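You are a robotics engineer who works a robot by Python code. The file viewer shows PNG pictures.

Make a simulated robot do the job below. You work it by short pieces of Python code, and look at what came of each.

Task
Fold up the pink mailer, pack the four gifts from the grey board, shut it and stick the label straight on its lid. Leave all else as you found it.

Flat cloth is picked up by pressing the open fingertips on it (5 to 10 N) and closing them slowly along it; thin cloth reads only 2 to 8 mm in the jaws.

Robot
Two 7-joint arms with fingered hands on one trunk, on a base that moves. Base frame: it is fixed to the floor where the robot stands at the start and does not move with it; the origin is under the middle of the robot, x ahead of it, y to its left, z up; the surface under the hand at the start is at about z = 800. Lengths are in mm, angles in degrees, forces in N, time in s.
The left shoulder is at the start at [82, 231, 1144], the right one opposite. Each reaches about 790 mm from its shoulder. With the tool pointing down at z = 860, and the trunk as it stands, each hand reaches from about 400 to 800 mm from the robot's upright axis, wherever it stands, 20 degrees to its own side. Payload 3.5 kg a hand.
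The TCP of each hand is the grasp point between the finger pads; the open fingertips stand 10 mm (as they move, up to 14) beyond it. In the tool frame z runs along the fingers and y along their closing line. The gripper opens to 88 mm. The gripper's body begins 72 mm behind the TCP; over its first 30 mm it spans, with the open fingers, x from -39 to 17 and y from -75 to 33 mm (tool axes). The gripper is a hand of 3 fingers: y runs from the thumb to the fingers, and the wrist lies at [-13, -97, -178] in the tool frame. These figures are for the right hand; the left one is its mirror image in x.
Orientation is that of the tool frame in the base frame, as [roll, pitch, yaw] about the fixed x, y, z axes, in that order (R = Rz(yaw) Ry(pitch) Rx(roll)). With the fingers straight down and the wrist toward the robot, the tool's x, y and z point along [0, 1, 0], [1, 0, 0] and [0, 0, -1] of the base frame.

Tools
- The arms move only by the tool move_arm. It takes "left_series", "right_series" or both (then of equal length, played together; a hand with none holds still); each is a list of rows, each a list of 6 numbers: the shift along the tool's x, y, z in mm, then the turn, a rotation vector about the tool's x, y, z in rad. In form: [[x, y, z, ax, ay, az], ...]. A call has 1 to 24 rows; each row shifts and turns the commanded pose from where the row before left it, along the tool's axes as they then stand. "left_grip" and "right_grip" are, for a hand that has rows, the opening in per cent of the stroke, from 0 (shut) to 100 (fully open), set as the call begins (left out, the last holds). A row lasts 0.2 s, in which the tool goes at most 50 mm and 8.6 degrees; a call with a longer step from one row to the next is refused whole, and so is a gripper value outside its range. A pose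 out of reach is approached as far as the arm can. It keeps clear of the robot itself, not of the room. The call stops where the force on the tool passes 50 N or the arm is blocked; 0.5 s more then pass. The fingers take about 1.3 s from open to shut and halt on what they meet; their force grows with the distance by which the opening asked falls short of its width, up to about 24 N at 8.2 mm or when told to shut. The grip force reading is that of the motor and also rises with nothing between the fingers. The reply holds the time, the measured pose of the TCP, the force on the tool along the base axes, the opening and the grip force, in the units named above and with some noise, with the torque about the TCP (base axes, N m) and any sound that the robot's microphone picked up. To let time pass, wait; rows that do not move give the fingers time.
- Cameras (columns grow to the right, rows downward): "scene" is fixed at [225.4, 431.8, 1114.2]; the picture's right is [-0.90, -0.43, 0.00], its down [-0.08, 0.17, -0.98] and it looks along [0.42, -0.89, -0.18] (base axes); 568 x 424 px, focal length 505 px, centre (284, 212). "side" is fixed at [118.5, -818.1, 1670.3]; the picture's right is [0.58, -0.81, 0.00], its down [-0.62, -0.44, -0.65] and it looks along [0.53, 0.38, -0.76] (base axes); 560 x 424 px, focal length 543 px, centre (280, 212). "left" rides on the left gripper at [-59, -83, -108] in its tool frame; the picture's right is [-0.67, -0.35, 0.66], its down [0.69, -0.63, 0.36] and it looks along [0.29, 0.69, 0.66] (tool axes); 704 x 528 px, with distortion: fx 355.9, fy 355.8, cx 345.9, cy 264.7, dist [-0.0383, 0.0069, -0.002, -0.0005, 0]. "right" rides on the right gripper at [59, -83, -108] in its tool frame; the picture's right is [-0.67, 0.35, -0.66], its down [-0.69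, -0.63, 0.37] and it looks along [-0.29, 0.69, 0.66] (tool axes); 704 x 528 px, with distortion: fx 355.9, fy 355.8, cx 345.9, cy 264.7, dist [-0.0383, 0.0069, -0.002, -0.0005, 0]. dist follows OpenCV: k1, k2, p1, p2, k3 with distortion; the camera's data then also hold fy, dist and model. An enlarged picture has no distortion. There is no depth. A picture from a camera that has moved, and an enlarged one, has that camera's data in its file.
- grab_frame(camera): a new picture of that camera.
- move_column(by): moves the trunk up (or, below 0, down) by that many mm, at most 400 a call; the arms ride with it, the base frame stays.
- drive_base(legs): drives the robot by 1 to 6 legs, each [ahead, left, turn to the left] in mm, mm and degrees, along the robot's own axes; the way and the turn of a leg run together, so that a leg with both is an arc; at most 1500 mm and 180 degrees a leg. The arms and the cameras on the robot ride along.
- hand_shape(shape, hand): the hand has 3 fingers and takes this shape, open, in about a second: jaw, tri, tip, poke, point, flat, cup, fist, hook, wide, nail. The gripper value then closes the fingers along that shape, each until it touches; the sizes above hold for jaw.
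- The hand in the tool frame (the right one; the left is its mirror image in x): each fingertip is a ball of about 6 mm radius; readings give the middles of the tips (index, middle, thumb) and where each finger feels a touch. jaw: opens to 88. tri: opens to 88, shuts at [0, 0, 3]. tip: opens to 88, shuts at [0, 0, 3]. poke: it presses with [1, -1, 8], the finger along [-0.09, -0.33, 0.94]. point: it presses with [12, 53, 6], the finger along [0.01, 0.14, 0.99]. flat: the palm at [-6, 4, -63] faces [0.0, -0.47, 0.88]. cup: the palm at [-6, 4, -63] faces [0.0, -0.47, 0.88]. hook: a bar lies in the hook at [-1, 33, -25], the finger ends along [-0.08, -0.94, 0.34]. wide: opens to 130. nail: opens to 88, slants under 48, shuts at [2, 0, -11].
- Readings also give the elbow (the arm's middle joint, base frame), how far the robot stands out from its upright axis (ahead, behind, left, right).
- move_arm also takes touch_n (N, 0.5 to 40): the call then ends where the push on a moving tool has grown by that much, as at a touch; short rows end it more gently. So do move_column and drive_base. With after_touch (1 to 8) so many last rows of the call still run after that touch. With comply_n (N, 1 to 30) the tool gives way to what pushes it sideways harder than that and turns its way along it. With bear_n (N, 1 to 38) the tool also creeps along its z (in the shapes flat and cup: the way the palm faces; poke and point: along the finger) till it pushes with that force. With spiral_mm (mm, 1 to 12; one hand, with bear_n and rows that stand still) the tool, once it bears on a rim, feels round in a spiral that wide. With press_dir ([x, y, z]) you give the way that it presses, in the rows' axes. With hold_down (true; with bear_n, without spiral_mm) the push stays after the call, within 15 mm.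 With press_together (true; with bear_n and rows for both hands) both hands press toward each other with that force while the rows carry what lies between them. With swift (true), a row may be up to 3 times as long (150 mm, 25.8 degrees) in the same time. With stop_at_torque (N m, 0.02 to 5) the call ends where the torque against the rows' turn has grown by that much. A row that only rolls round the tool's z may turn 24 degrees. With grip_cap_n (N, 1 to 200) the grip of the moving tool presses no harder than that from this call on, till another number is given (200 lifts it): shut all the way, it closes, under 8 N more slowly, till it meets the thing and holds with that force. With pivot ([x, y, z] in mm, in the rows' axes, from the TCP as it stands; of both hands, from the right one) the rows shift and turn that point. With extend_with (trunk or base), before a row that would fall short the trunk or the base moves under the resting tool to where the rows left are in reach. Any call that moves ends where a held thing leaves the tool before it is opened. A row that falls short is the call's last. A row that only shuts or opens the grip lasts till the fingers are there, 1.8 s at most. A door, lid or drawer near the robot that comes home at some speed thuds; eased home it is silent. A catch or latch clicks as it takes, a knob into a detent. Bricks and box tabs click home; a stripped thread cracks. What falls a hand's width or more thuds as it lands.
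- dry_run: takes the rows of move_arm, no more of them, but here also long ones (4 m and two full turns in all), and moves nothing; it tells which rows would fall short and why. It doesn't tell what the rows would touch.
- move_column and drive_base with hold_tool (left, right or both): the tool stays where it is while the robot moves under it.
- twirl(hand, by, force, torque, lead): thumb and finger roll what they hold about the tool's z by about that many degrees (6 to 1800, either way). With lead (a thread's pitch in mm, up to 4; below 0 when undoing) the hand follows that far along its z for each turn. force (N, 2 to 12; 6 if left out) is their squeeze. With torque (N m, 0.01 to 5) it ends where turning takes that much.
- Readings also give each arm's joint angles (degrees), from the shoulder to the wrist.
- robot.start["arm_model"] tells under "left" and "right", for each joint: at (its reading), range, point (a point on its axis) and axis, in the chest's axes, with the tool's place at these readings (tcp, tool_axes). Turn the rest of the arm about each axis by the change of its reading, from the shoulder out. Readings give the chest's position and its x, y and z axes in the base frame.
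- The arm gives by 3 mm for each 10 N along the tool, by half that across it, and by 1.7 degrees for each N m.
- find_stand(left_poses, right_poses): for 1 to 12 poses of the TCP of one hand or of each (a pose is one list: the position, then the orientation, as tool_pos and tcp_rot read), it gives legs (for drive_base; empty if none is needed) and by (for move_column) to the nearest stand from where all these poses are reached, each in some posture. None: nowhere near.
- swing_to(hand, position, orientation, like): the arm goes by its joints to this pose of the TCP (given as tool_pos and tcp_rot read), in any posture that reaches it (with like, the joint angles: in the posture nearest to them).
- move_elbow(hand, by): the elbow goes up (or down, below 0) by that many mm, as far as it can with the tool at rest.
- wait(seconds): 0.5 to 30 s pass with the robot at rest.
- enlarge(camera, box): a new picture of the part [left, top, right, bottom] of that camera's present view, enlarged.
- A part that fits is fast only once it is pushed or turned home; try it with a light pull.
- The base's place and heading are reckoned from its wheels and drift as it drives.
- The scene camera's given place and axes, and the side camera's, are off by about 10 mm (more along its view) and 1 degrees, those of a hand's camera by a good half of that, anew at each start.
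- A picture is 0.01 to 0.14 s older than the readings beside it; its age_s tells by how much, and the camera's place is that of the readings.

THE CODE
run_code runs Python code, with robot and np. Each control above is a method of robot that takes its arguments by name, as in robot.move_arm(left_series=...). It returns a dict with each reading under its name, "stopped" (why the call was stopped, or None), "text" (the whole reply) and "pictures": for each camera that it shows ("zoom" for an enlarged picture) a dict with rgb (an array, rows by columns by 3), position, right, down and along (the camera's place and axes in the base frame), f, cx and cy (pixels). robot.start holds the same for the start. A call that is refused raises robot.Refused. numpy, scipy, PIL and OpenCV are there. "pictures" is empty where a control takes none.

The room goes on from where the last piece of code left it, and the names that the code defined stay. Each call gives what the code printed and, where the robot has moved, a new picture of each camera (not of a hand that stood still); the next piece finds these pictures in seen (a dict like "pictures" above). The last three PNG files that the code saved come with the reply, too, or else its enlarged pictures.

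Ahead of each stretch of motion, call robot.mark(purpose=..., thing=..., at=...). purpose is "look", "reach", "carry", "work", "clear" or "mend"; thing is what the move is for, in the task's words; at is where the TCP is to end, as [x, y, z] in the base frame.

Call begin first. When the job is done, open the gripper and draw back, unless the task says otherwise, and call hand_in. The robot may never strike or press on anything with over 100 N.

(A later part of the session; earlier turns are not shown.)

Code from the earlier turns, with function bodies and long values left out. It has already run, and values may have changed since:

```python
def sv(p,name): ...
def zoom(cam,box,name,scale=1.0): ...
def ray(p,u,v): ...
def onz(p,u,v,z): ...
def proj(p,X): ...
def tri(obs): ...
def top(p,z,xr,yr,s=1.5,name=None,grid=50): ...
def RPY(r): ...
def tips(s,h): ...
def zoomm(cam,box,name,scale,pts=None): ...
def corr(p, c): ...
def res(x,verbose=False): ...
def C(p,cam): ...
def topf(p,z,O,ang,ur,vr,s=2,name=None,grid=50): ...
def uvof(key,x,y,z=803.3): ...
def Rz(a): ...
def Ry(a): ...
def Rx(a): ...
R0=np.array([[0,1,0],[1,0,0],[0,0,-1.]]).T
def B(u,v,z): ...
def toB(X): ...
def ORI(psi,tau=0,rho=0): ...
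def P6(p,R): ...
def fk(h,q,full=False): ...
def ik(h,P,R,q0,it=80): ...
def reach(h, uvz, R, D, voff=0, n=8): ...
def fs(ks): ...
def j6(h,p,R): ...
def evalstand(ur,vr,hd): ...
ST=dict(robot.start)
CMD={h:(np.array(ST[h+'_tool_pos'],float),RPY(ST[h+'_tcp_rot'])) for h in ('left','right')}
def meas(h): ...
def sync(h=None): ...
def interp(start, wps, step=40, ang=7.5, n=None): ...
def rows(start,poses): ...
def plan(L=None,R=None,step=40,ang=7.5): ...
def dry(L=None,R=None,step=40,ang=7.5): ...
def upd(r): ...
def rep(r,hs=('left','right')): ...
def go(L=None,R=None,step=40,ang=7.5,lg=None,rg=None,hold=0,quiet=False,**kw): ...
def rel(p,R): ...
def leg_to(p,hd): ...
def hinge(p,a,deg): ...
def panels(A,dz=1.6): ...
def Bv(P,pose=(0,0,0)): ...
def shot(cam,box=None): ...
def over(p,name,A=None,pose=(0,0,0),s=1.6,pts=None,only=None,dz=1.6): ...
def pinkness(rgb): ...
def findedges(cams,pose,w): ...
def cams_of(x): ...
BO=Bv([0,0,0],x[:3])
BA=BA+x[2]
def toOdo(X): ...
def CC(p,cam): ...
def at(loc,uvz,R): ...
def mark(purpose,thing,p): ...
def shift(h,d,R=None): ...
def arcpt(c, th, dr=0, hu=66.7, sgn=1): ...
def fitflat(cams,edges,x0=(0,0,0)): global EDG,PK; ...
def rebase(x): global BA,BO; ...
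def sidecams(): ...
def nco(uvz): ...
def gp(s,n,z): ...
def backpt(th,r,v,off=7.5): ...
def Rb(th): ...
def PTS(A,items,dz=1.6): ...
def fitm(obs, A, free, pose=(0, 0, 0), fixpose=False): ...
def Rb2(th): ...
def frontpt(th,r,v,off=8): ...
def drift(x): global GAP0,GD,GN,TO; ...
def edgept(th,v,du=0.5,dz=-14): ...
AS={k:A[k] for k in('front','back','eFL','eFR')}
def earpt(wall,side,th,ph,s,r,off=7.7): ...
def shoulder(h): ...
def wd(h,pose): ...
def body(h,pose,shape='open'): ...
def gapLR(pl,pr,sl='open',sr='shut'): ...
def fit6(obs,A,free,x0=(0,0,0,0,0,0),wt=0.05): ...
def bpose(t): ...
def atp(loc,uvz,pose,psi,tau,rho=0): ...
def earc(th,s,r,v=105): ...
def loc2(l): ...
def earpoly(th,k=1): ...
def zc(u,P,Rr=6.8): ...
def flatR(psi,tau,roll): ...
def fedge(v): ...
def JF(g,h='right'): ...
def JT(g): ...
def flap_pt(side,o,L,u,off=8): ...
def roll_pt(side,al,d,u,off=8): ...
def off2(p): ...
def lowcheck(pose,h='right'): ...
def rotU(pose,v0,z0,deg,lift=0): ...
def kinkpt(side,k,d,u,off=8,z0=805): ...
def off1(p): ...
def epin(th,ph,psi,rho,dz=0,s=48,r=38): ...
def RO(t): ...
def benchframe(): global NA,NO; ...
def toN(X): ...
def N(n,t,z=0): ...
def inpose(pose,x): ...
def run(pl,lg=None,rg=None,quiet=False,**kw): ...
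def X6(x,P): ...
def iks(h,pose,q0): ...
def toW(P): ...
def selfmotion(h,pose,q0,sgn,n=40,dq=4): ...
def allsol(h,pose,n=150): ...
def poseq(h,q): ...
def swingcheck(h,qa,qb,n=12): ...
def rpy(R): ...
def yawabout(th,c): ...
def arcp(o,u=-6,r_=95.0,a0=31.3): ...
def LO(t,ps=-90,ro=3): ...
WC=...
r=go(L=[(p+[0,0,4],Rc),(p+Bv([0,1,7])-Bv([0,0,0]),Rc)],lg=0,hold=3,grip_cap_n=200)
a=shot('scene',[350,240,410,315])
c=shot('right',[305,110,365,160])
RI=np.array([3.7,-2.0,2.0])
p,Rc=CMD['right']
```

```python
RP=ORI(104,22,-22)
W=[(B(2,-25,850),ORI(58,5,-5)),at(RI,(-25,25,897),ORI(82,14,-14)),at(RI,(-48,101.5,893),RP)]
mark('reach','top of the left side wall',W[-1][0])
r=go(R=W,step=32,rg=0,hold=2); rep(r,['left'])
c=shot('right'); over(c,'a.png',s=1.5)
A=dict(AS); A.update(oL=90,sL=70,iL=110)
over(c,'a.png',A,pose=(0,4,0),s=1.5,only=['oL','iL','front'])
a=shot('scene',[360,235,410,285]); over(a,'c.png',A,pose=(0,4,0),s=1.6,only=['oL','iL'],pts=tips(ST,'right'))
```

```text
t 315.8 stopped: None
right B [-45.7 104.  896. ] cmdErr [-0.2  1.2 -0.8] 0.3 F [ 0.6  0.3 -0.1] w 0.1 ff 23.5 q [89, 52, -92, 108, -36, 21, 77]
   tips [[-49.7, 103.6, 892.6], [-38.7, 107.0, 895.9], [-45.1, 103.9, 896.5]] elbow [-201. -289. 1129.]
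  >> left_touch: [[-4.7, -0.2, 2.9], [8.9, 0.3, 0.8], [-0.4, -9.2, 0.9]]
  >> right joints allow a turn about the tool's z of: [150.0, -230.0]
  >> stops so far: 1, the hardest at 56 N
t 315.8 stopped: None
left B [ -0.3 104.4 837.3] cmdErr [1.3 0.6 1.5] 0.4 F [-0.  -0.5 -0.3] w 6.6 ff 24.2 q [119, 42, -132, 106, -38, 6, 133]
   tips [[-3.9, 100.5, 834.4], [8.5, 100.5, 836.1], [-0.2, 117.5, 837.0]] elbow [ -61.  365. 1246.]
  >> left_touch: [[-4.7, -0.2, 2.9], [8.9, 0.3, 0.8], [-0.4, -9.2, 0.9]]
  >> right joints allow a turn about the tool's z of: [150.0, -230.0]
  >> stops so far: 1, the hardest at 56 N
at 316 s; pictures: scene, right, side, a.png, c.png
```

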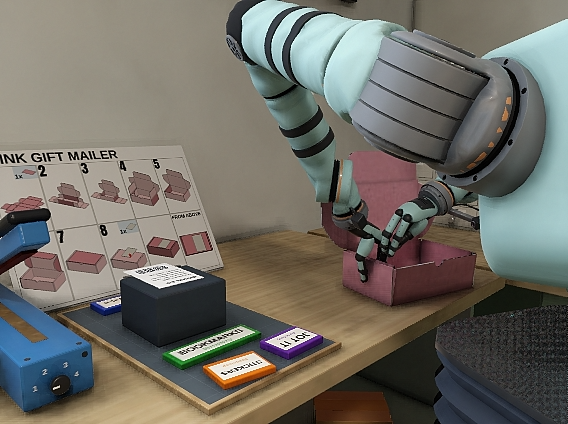

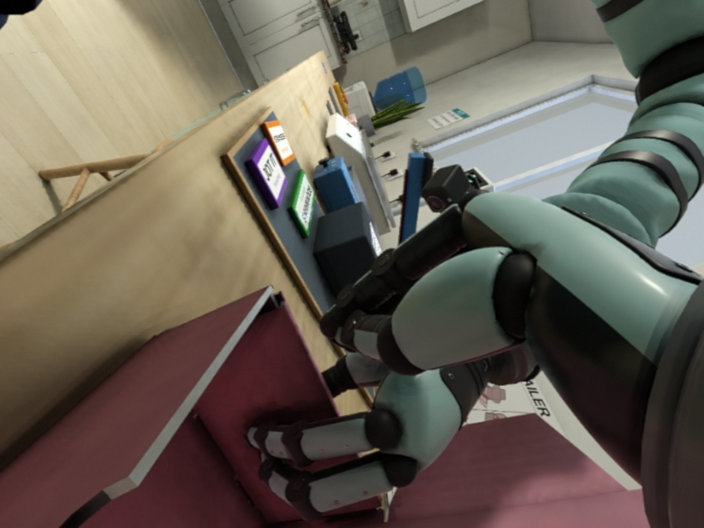

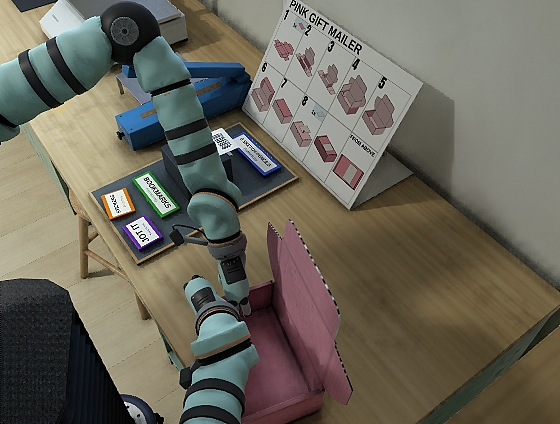

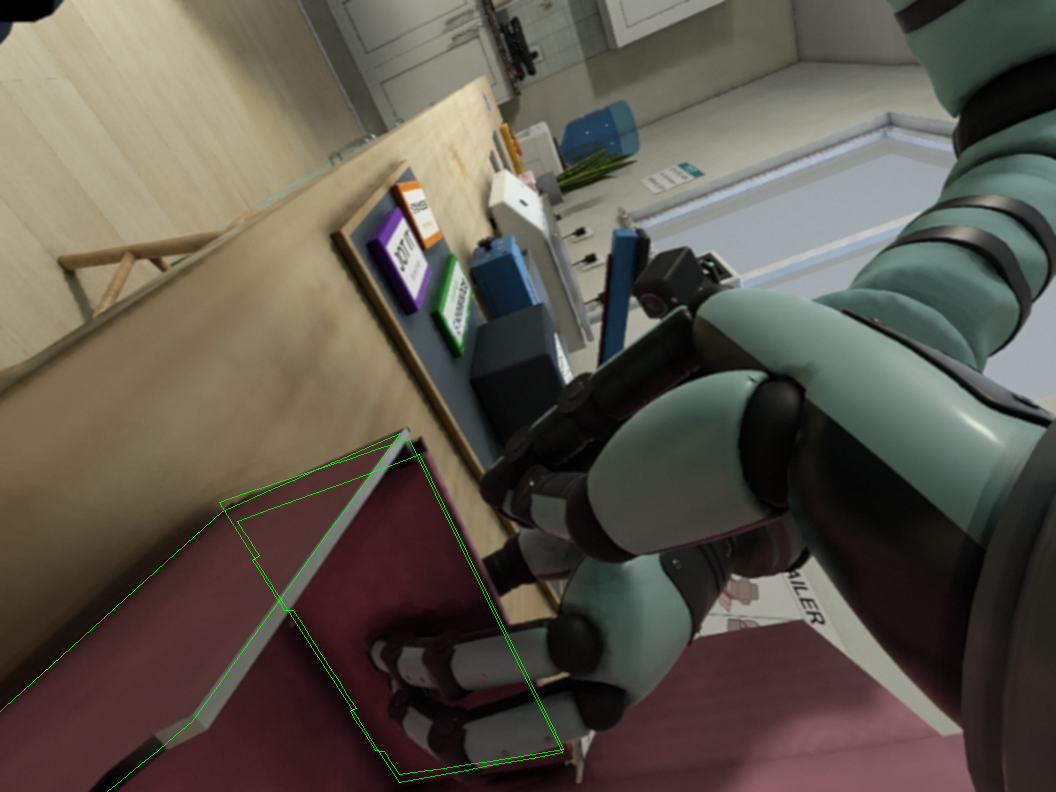

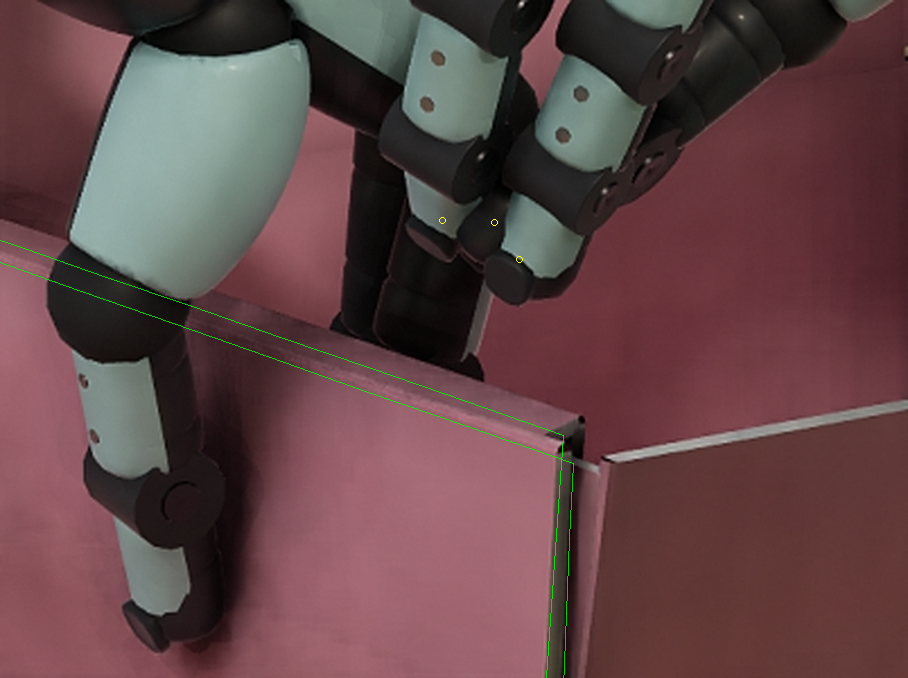

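```python
mark('work','top of the left side wall',B(-46,105,882))
p,Rc=CMD['right']
r=run({'left':[CMD['left']]*2,'right':[(p+Bv([0,0.6,-4])-Bv([0,0,0]),Rc),(p+Bv([0,1.2,-8])-Bv([0,0,0]),Rc)]},lg=13)
dn=[float(a) for a in Rc.T@np.array([0,0,-1.])]
r=go(R=[CMD['right']],hold=6,bear_n=28,press_dir=dn); rep(r,['left'])
c=shot('right',[150,270,330,500]); over(c,'a.png',s=1.3)
a=shot('scene',[370,245,405,280]); over(a,'c.png',s=1.4)
```

```text
t 317.3 stopped: None
left B [ -1.1 105.8 837.7] cmdErr [0.5 2.  1.9] 0.4 F [0.4 0.3 0.4] w 14.2 ff 5.2 q [119, 42, -132, 106, -38, 6, 133]
   tips [[-4.7, 100.1, 834.9], [9.6, 99.8, 837.3], [-1.1, 121.0, 837.5]] elbow [ -61.  365. 1246.]
right B [-44.8 104.  887.8] cmdErr [ 0.8  0.1 -1. ] 0.4 F [-0.4 -0.   0.2] w 0.1 ff 23.7 q [88, 51, -92, 108, -36, 21, 76]
   tips [[-48.2, 102.8, 883.6], [-35.8, 107.1, 889.5], [-44.0, 105.9, 889.4]] elbow [-200. -283. 1121.]
  >> left_touch: [-, [9.7, 1.2, 1.5], [-0.2, -8.9, 1.4]]
  >> left joints allow a turn about the tool's z of: [150.0, -70.0]
  >> right joints allow a turn about the tool's z of: [160.0, -230.0]
  >> heard: click, click
  >> stops so far: 1, the hardest at 56 N
t 319.2 stopped: None
right B [-43.5 103.5 880.7] cmdErr [ 2.  -0.5 -8.1] 0.8 F [ 4.1  0.5 29.1] w 0.1 ff 24.0 q [86, 50, -91, 106, -36, 21, 75]
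   tips [[-47.0, 102.3, 876.5], [-33.1, 105.0, 883.5], [-41.5, 104.9, 882.4]] elbow [-203. -286. 1107.]
  >> left_touch: [[-4.8, 2.3, 3.4], -, -]
  >> right_touch: [[5.9, 0.0, 5.4], -, -]
  >> right joints allow a turn about the tool's z of: [160.0, -210.0]
  >> stops so far: 1, the hardest at 56 N
t 319.2 stopped: None
left B [ -2.8 105.1 837. ] cmdErr [-1.2  1.3  1.2] 0.6 F [ 0.9 -1.1  0.6] w 9.8 ff 0.0 q [119, 42, -132, 106, -38, 6, 133]
   tips [[-7.4, 98.3, 833.0], [6.4, 97.7, 833.6], [-2.4, 120.4, 835.8]] elbow [ -59.  369. 1242.]
  >> left_touch: [[-4.8, 2.3, 3.4], -, -]
  >> right_touch: [[5.9, 0.0, 5.4], -, -]
  >> right joints allow a turn about the tool's z of: [160.0, -210.0]
  >> stops so far: 1, the hardest at 56 N
at 319 s; pictures: scene, right, left, side, a.png, c.png
```

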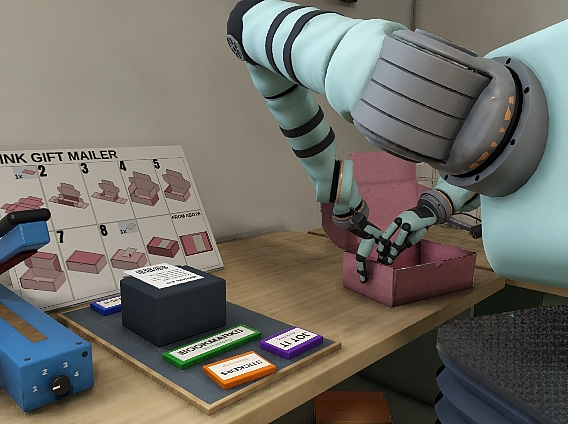

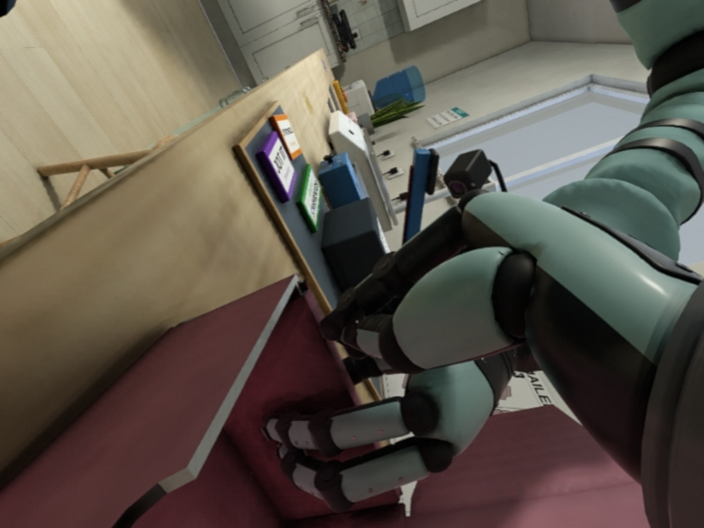

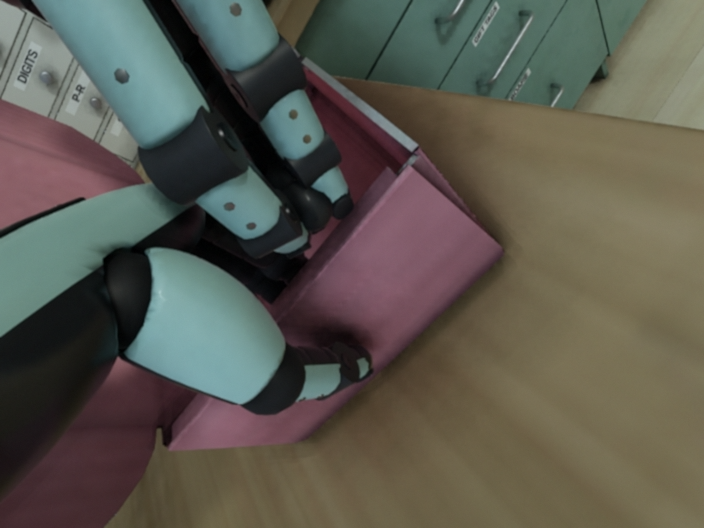

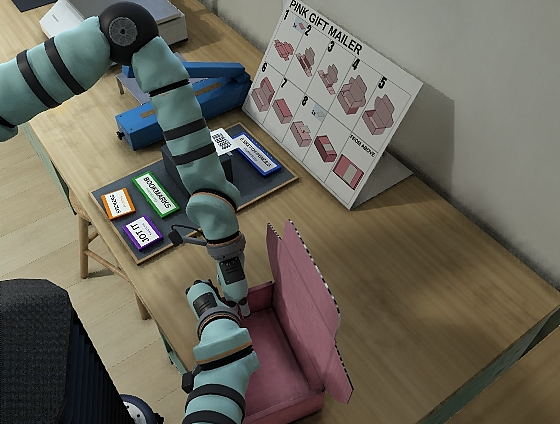

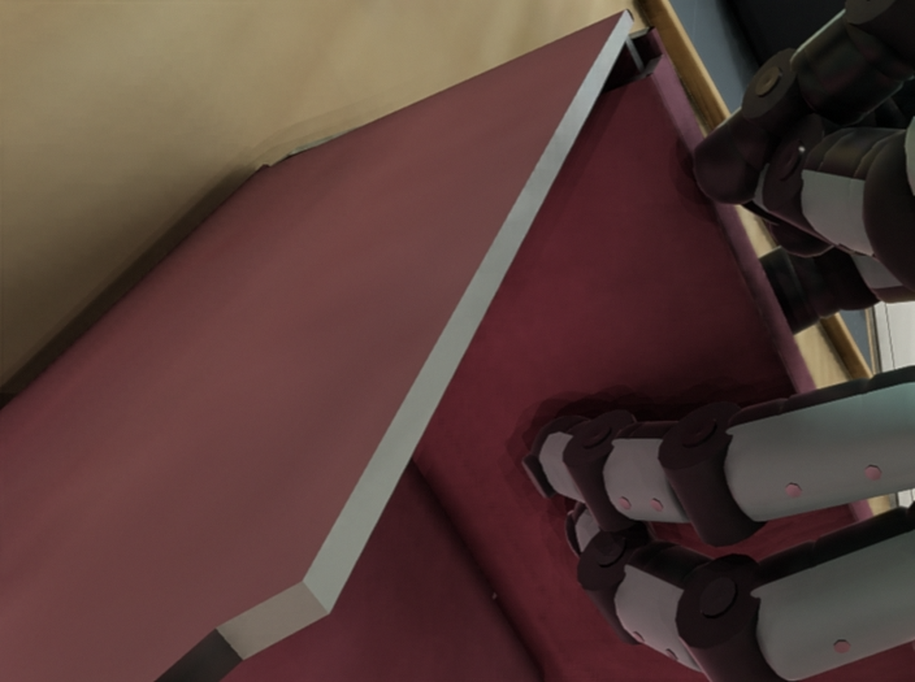

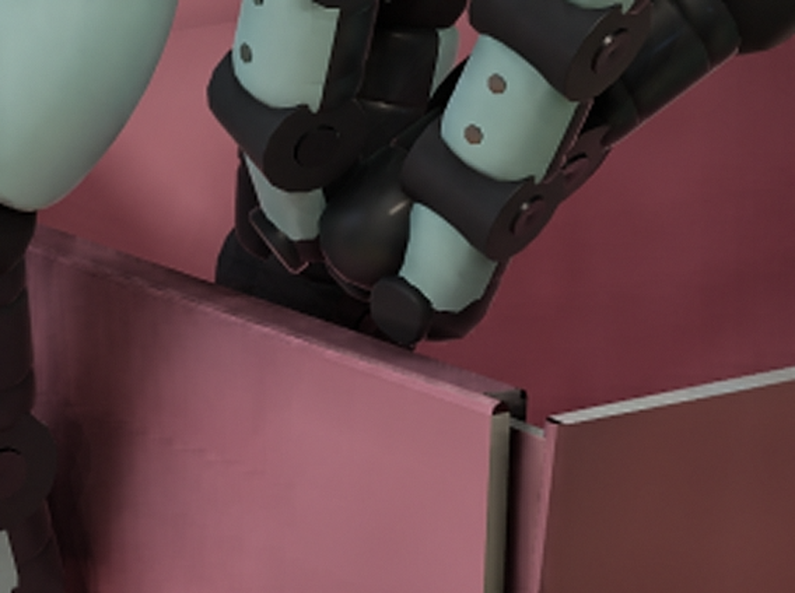

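```python
a=shot('scene',[0,140,240,320]); over(a,'a.png',s=2.2)
b=shot('side',[270,90,400,200]); over(b,'b.png',s=2)
b2=shot('side',[80,110,300,275]); over(b2,'c.png',s=2)
```

```text
at 319 s; pictures: a.png, b.png, c.png
```

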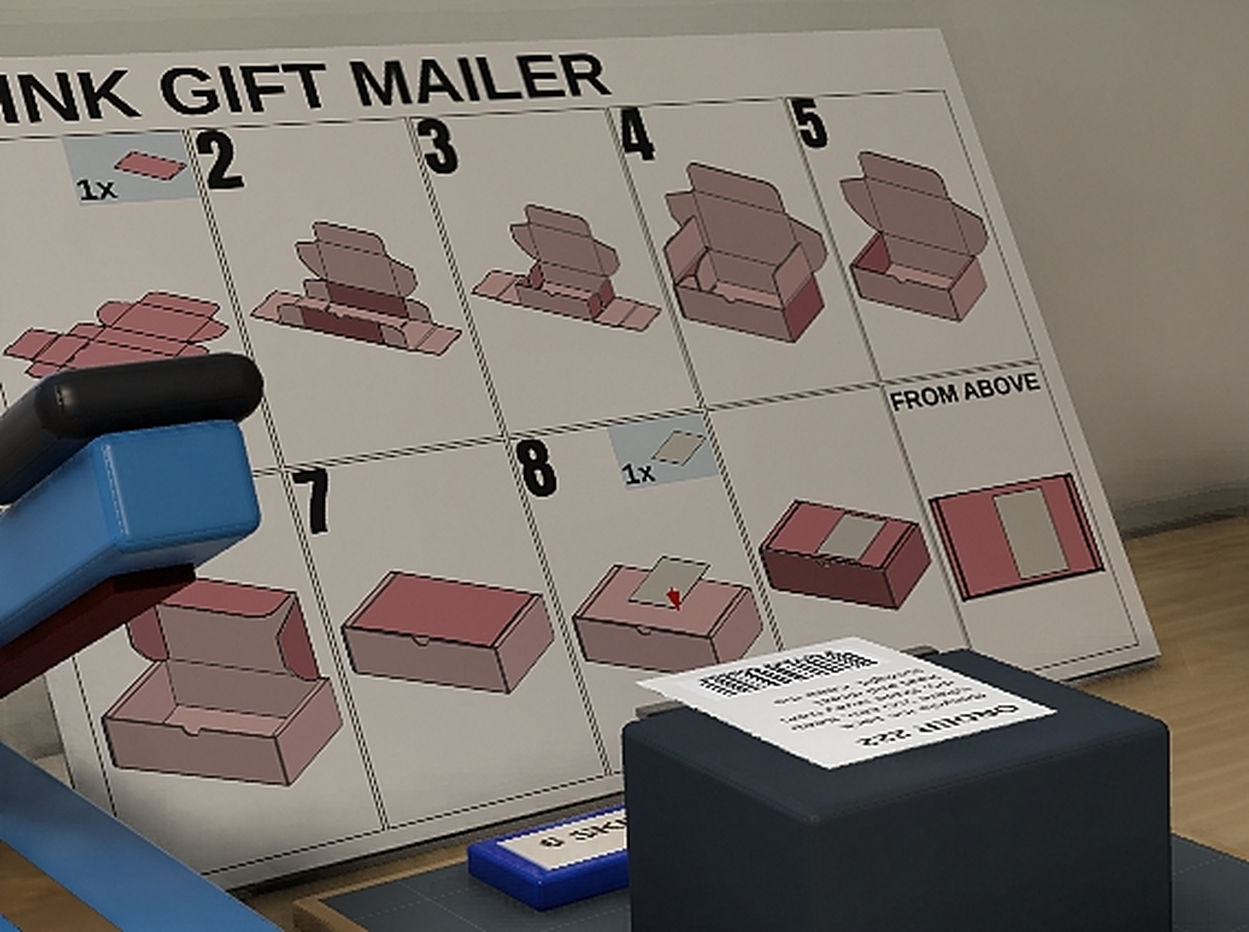

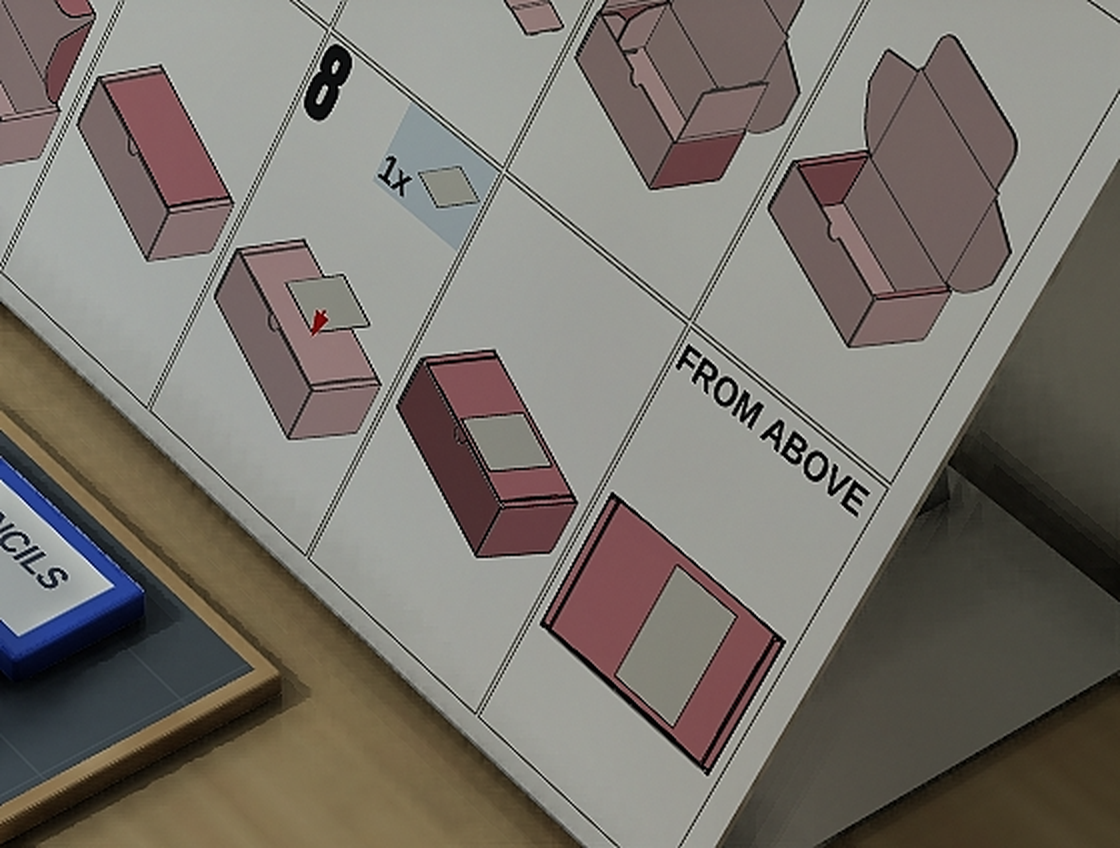

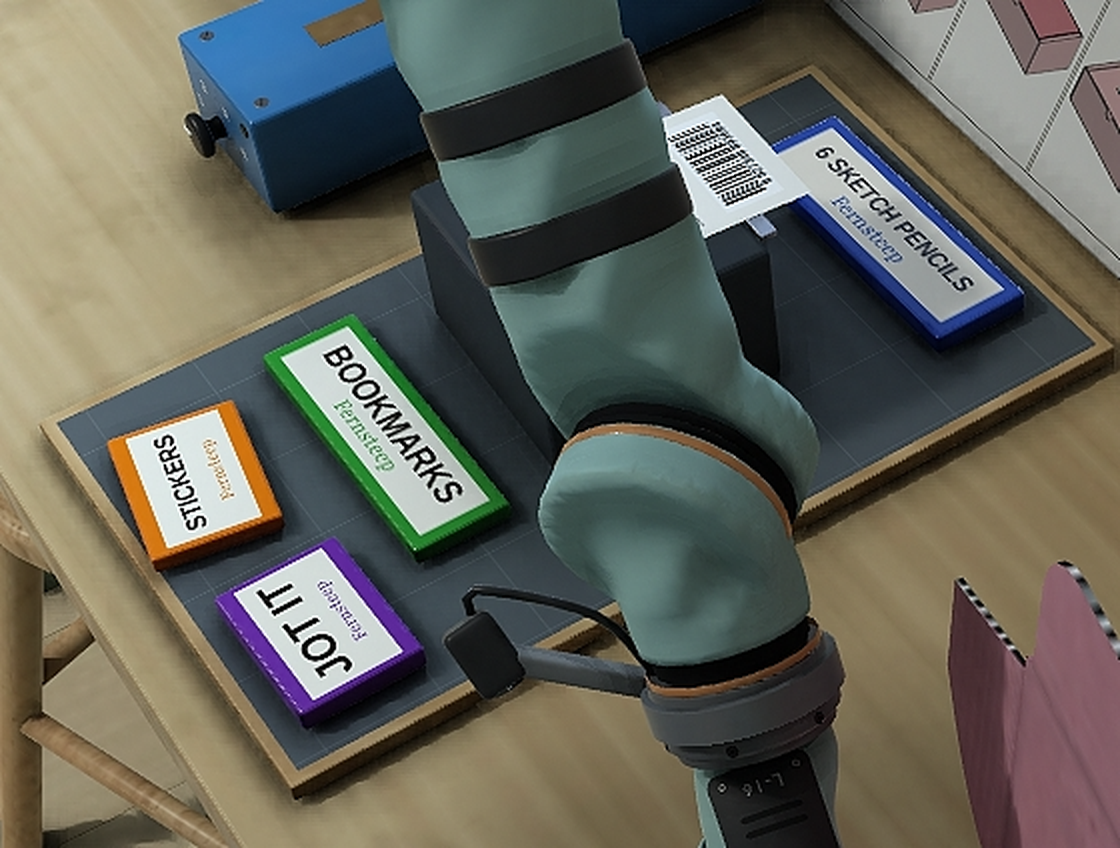

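```python
def nz(p,s,pts,z): return np.array([toN(onz(p,x/s,y/s,z)) for x,y in pts])
GP={'blue':([(835,115),(1025,287),(938,335)],820.6),'green':([(353,314),(510,503),(418,548),(263,355)],818.5),'orange':([(232,401),(283,517),(157,558),(107,440)],818.6),'purple':([(335,537),(425,652),(303,712),(217,600)],820.6)}
GI={}
for k,(pts,z) in GP.items():
    Q=nz(b2,2,pts,z)
    if len(Q)==3: Q=np.vstack([Q,Q[0]+Q[2]-Q[1]])
    lg_=(Q[0]-Q[1]+Q[3]-Q[2])/2; wv=(Q[0]-Q[3]+Q[1]-Q[2])/2
    GI[k]=dict(c=Q.mean(0),L=np.linalg.norm(lg_),W=np.linalg.norm(wv),yaw=(np.degrees(np.arctan2(lg_[1],lg_[0]))-90)*0.7+0.3*np.degrees(np.arctan2(wv[1],wv[0])))
    print(k,{a_:np.round(b_,1) for a_,b_ in GI[k].items()})
print('disp bottom',nz(b2,2,[(437,312),(555,455),(780,372)],809).round(0).tolist(),'top',nz(b2,2,[(412,190),(772,250)],880).round(0).tolist())
print('label',nz(b2,2,[(723,96),(808,193),(704,237)],884.7).round(0).tolist())
A=dict(AS); A.update(oL=90,sL=88,iL=92,oR=90,sR=88,iR=92); AS.update(A)
a=shot('scene',[310,140,490,320]); over(a,'a.png',A,pose=(0,4,0),s=2.2,only=['front','oL','oR','back','lid','w','tuck'])
b=shot('side',[150,200,400,424]); over(b,'b.png',A,pose=(0,4,0),s=2,only=['front','oL','oR','back','lid','w','tuck'])
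```

```text
blue {'c': array([862.8,  45.9, 820.6]), 'L': np.float64(145.9), 'W': np.float64(48.2), 'yaw': np.float64(2.1)}
green {'c': array([621. ,  66. , 818.5]), 'L': np.float64(137.9), 'W': np.float64(42.7), 'yaw': np.float64(0.7)}
orange {'c': array([543.6,  86. , 818.6]), 'L': np.float64(73.7), 'W': np.float64(52.9), 'yaw': np.float64(-9.1)}
purple {'c': array([550.5, -17.2, 820.6]), 'L': np.float64(73.0), 'W': np.float64(52.7), 'yaw': np.float64(1.5)}
disp bottom [[675.0, 124.0, 809.0], [675.0, 18.0, 809.0], [779.0, 3.0, 809.0]] top [[677.0, 125.0, 880.0], [781.0, 4.0, 880.0]]
label [[814.0, 95.0, 885.0], [810.0, 20.0, 885.0], [760.0, 23.0, 885.0]]
at 319 s; pictures: a.png, b.png
```

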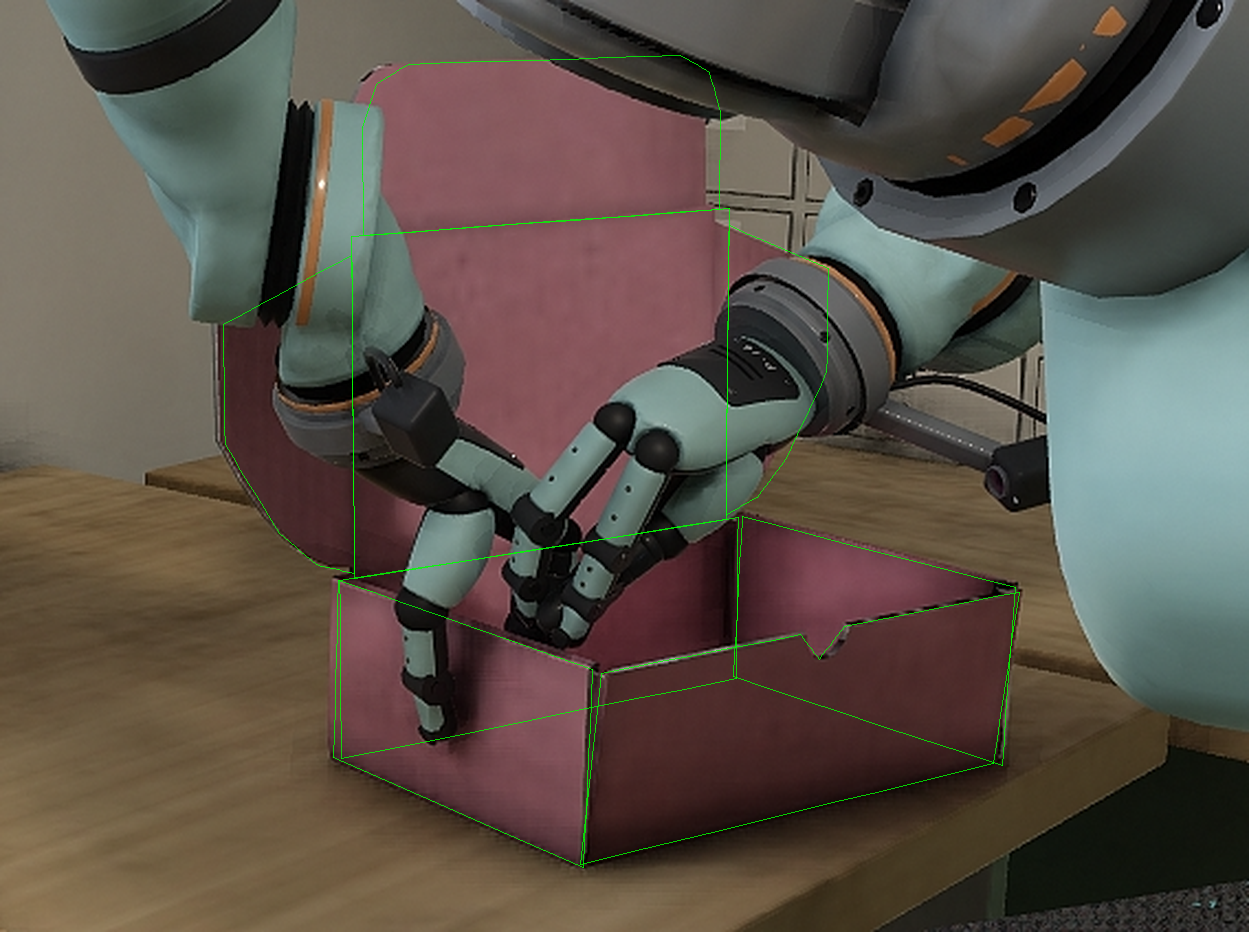

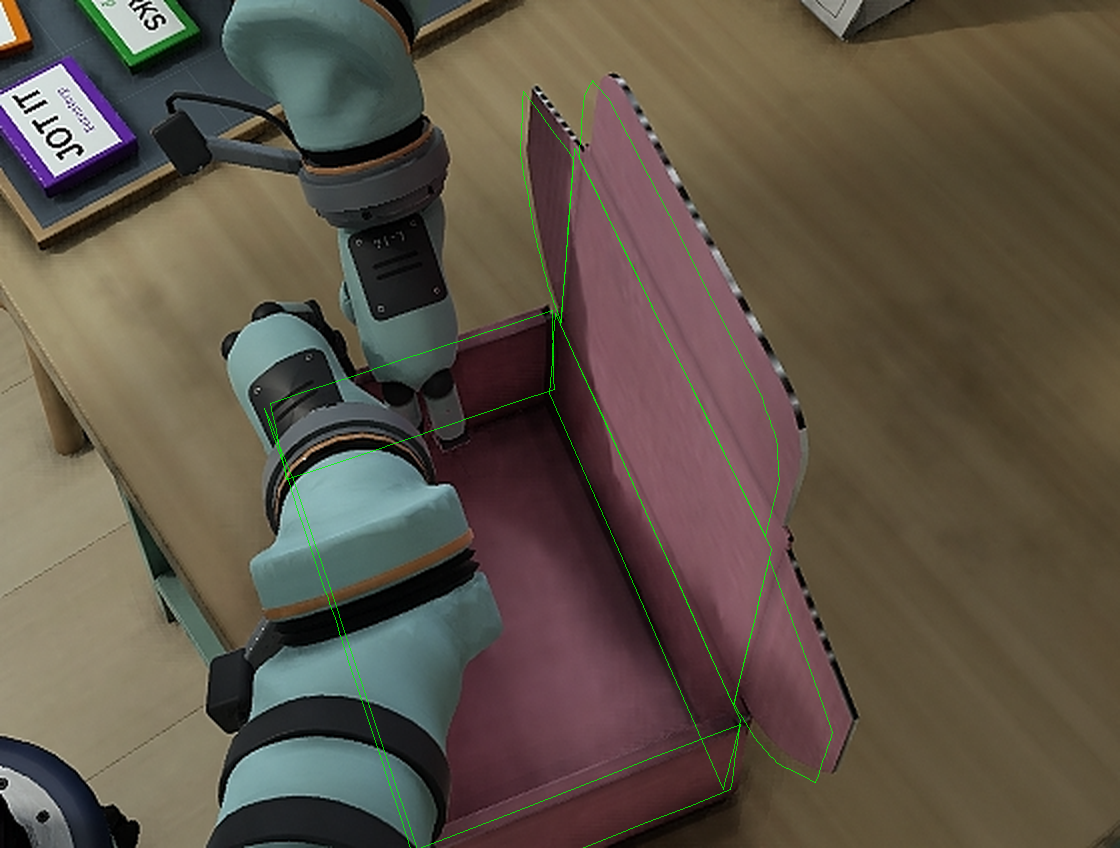

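```python
rebase([0,4,0]); AS.update(back=85,front=84.5)
x2=np.r_[toB(N(615,-362))[:2],-21-(BA-NA)]; print(x2)
sync('right'); p,Rc=CMD['right']
RS=inpose((B(-5,-235,965),ORI(45,25,-8)),x2)
R1=(p+Bv([-6,-14,34])-Bv([0,0,0]),Rc); R2=(B(-55,-60,950),ORI(75,24,-14))
pL=(CMD['left'][0]+[0,0,-0.5],CMD['left'][1]); L2=inpose(pL,x2)
print(wd('right',RS),toN(body('right',RS,'open')[0][:3]).round(0))
dry(R=[R1,R2,RS]); dry(L=[L2])
mark('clear','left side wall of the mailer',R1[0])
r=run({'right':interp(CMD['right'],[R1],14),'left':[CMD['left']]},lg=0,quiet=True)
if not r['stopped']:
    mark('carry','pink mailer',L2[0])
    r=run({'right':interp(CMD['right'],[R2,RS],40,7),'left':[CMD['left']]+interp(CMD['left'],[L2],6,1.3)},rg=40)
    rebase(x2)
    a=shot('scene',[310,140,490,320]); over(a,'a.png',AS,s=2.2,only=['front','oL','oR','back','lid','w','tuck'])
    b=shot('side',[150,190,400,424]); over(b,'b.png',AS,s=2,only=['front','oL','oR','back','lid','w','tuck','floor'])
```

```text
[25.3 28.9 -6.6]
370.9985139902201 [[ 389. -560. 1019.]
 [ 372. -635. 1085.]
 [ 429. -613. 1055.]]
every row is in reach
right fingertips at the last pose, as now bent (base frame): [[297.0, -719.0, 954.0], [299.0, -735.0, 957.0], [298.0, -726.0, 958.0]]
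every row is in reach
left fingertips at the last pose, as now bent (base frame): [[513.0, -477.0, 833.0], [523.0, -487.0, 834.0], [532.0, -464.0, 836.0]]
t 323.3 stopped: None
right B [  -7.4 -203.3  957.6] cmdErr [-0.7  0.7 -7.4] 0.4 F [-0.4 -0.1  0.4] w 34.5 ff 0.0 q [98, 94, -106, 118, -19, 3, 102]
   tips [[8.0, -184.6, 963.5], [16.6, -197.0, 965.9], [-22.7, -216.9, 944.8]] elbow [-383. -392. 1207.]
left B [ 33.8 129.6 835.8] cmdErr [-1.4  1.4  0.5] 0.3 F [0.7 0.2 1. ] w 5.4 ff 23.9 q [109, 50, -122, 98, -43, 23, 115]
   tips [[28.8, 124.3, 833.5], [44.1, 121.9, 832.5], [34.9, 138.5, 834.6]] elbow [ -55.  412. 1205.]
  >> left_touch: [[-4.4, 4.4, 2.6], [11.0, 3.2, 3.3], [-0.1, -5.7, 2.2]]
  >> left joints allow a turn about the tool's z of: [360.0, -30.0]
  >> right joints allow a turn about the tool's z of: [90.0, -270.0]
  >> stops so far: 1, the hardest at 56 N
at 323 s; pictures: scene, right, left, side, a.png, b.png
```

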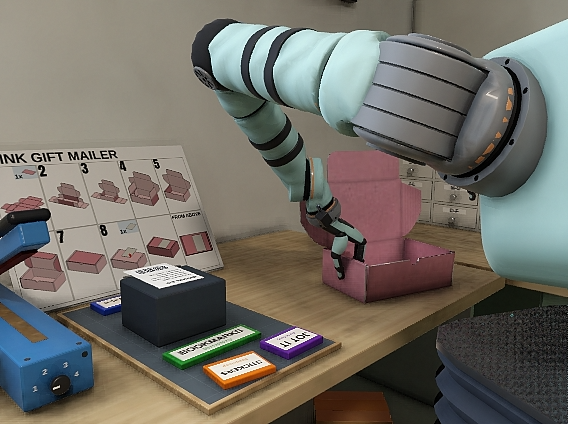

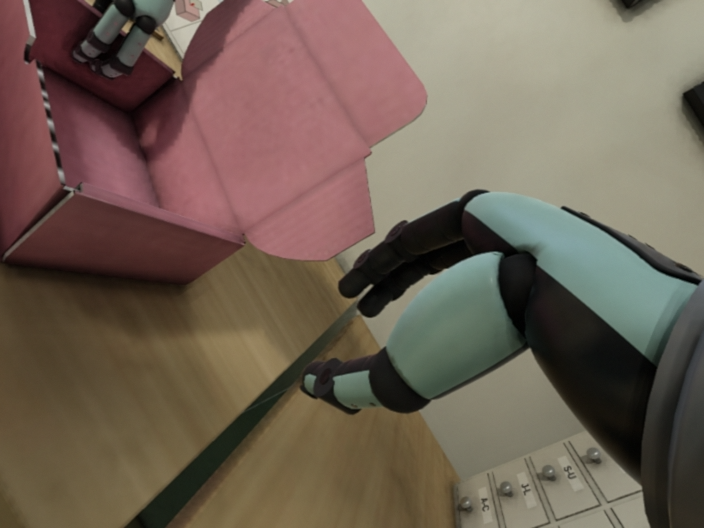

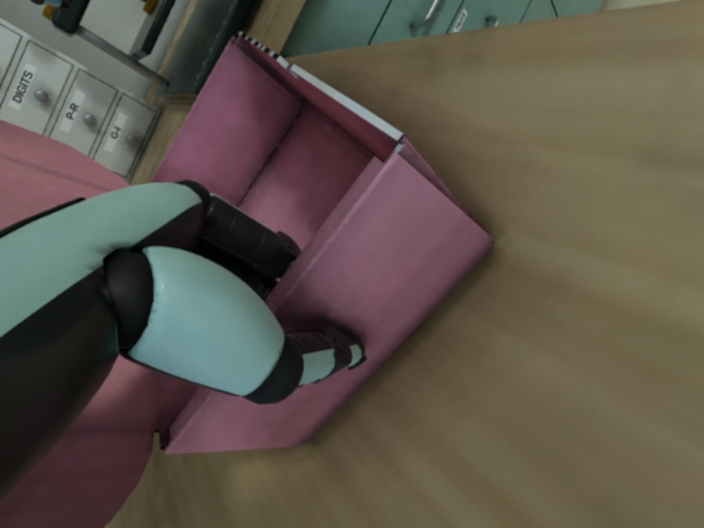

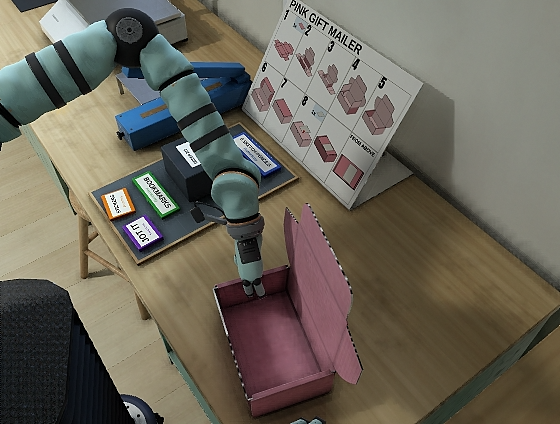

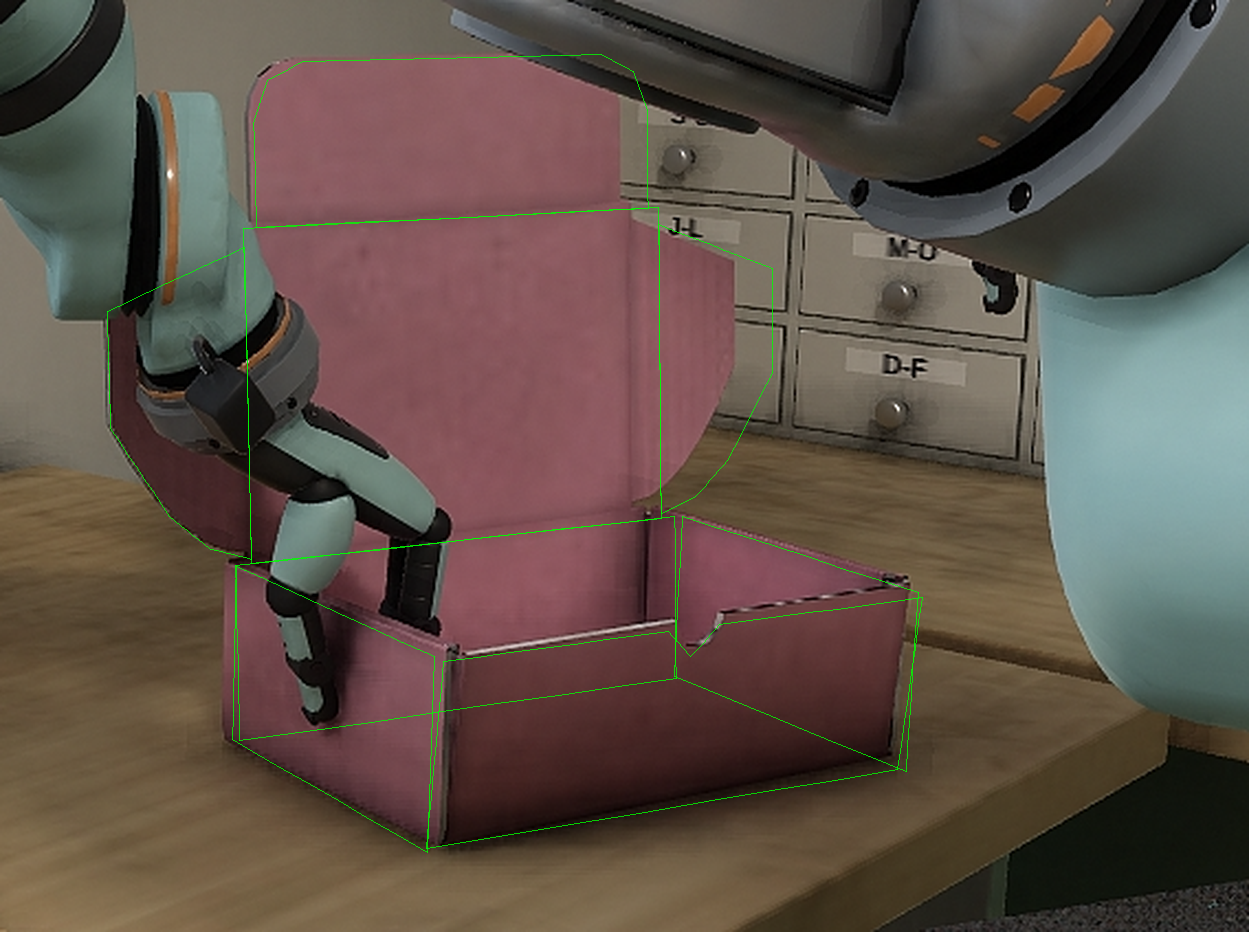

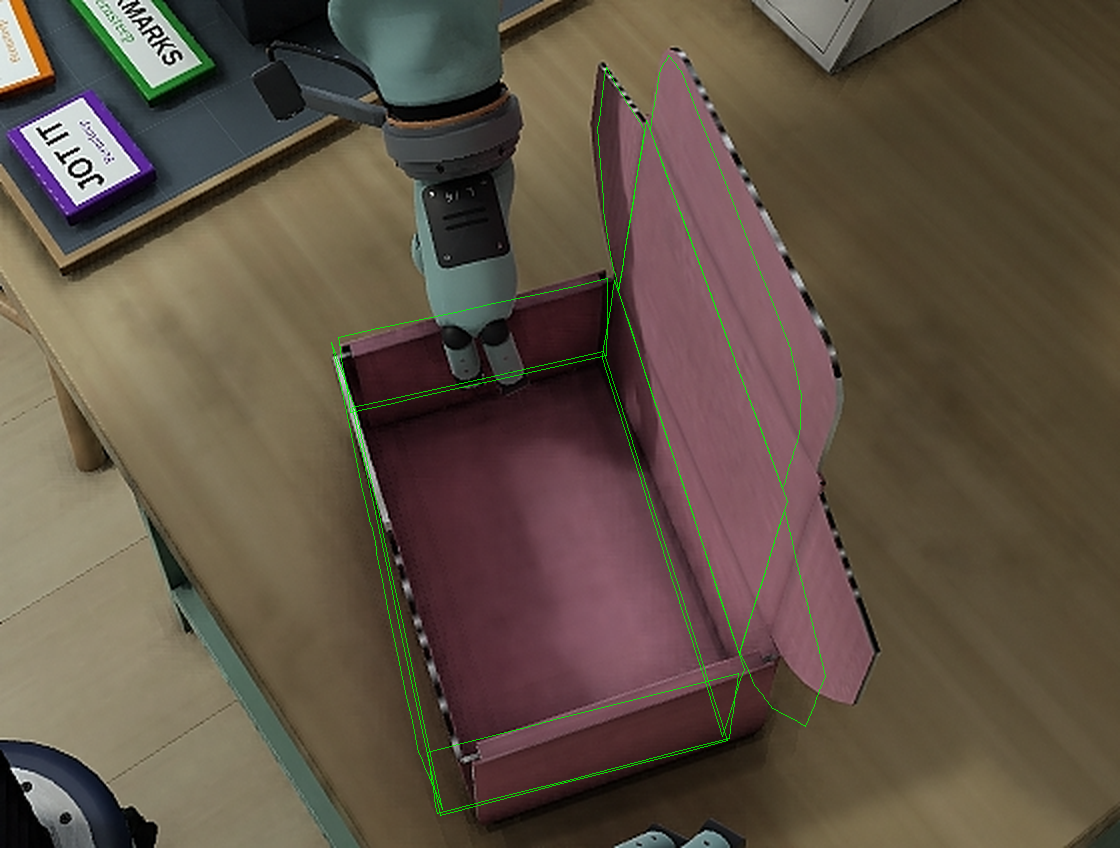

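```python
c=shot('right'); l=shot('left')
A=dict(AS)
obs=[(a,2.2,[(('oL',-68,108,-1),(433,846)),(('oL',68,108,-1),(222,738)),(('oL',68,177.3,-1),(227,562)),(('oR',-68,-108,-1),(895,755)),(('oR',-68,-177.3,-1),(911,583)),(('front',-135.3,105,-1),(465,656)),(('wL',236.7,157),(108,311)),(('wR',236.7,-157),(734,261))]),
(b,2,[(('front',-135.3,105,-1),(334,356)),(('oR',-68,-108,-1),(477,823)),(('oR',-68,-177.3,-1),(476,765)),(('oR',68,-177.3,-1),(772,662)),(('oL',68,177.3,-1),(604,271)),(('wL',236.7,157,0),(602,63)),(('wR',236.7,-157,0),(878,652))]),
(c,1,[(('oR',-68,-108,-1),(4,261)),(('oR',68,-108,-1),(188,283)),(('oR',68,-177.3,-1),(243,245)),(('wR',236.7,-157),(374,233))]),
(l,1,[(('oL',-68,108,-1),(494,243)),(('oL',68,108,-1),(308,443)),(('oL',68,177.3,-1),(168,453)),(('oL',-68,177.3,-1),(397,153))])]
x,A=fit6(obs,A,['front','back','lid'],x0=np.array([8,0,4.5,0,0,0.]),wt=0.1)
rebase(x[:3]); AS.update(A); print(toN(BO),BA-NA,toB(tips(ST,'left')))
def NOR(psi,tau=0,rho=0): return Rz(NA+psi)@Ry(-tau)@Rx(rho)@R0
Cx=np.array(ST['chest axes']); Cp=np.array(ST['chest position'])
PG={'blue':(N(864,4,820),NOR(2)),'green':(N(621,66,820),NOR(0.7)),'purple':(N(550.5,-17,820),NOR(1.5)),'orange':(N(543.6,86,820),NOR(-9))}
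for k,P in PG.items():
    print(k,wd('left',P).round(0),wd('left',(P[0]+[0,0,90],P[1])).round(0),iks('left',P,[60,70,-80,120,-10,0,90]))
P=(B(0,-42,815),ORI(0)); print(wd('left',P),iks('left',P,[60,70,-80,120,-10,0,90]))
```

```text
pose [7.91, -2.53, 4.32, 0.12, -0.03, 1.04] {'front': 86.9, 'back': 80.5, 'lid': 7.0} res [2.4, 0.3, 1.0, 0.7, 2.1, 0.1, 1.2, 0.7, 0.3, 1.9, 2.0, 1.1, 0.9, 0.4, 0.2, 2.5, 2.1, 1.8, 0.5, 2.2, 4.1, 3.1, 0.6]
[ 621.5 -367.2    0. ] -16.679790150917466 [[ -8.   98.6 833.5]
 [  7.4  96.8 832.5]
 [ -2.5 113.  834.6]]
blue 456.0 436.0 (array([ 82.9,  78.1, -99.5,  92.3,  64.8, -52.5, 100.6]), np.float64(0.07618902334877897))
green 240.0 199.0 (array([ 41.4, 104.6, -74.2, 142. ,  38. , -74.3, 134.7]), np.float64(35.7679193689488))
purple 195.0 141.0 (array([  33.1,   79.3,  -62.2,  142. ,   58.1, -122.8,  155.1]), np.float64(107.17337276962445))
orange 197.0 143.0 (array([ 22.5, 118.4, -73.9, 142. ,  10.2, -66.2, 141. ]), np.float64(146.74352260373036))
478.3650532418414 (array([ 89.2,  17.6, -86.8,  83.9,  73. , -97.2, 132.5]), np.float64(0.036720626246555574))
at 323 s; pictures: none, as the robot has not moved
```

```python
def p6(P): return [float(a) for a in P[0]]+rpy(P[1])
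up=lambda P,dz:(P[0]+np.array([0,0,dz]),P[1])
LPs=[PG['blue'],PG['green'],up(PG['green'],50),PG['purple'],up(PG['purple'],40),PG['orange'],up(PG['orange'],40),(B(0,-42,815),ORI(0)),(B(0,-42,900),ORI(0))]
r_=robot.find_stand(left_poses=[p6(P) for P in LPs]); print(r_['text'])
r_=robot.find_stand(left_poses=[p6(P) for P in (PG['blue'],(B(0,-42,815),ORI(0)))],right_poses=[p6(P) for P in LPs[1:]]); print(r_['text'])
print(ST['chest position'],ST['chest axes'],ST.get('trunk travel left (down, up)'))
```

```text
legs: [[0.0, -150.0, 0.0]]
by: 0.0
legs: None
by: None
[128.5, -192.7, 1122.7] [[0.6836, -0.7092, -0.1725], [0.7201, 0.6939, 0.0008], [0.1192, -0.1248, 0.985]] [-201.0, 253.0]
at 323 s; pictures: scene, side
```

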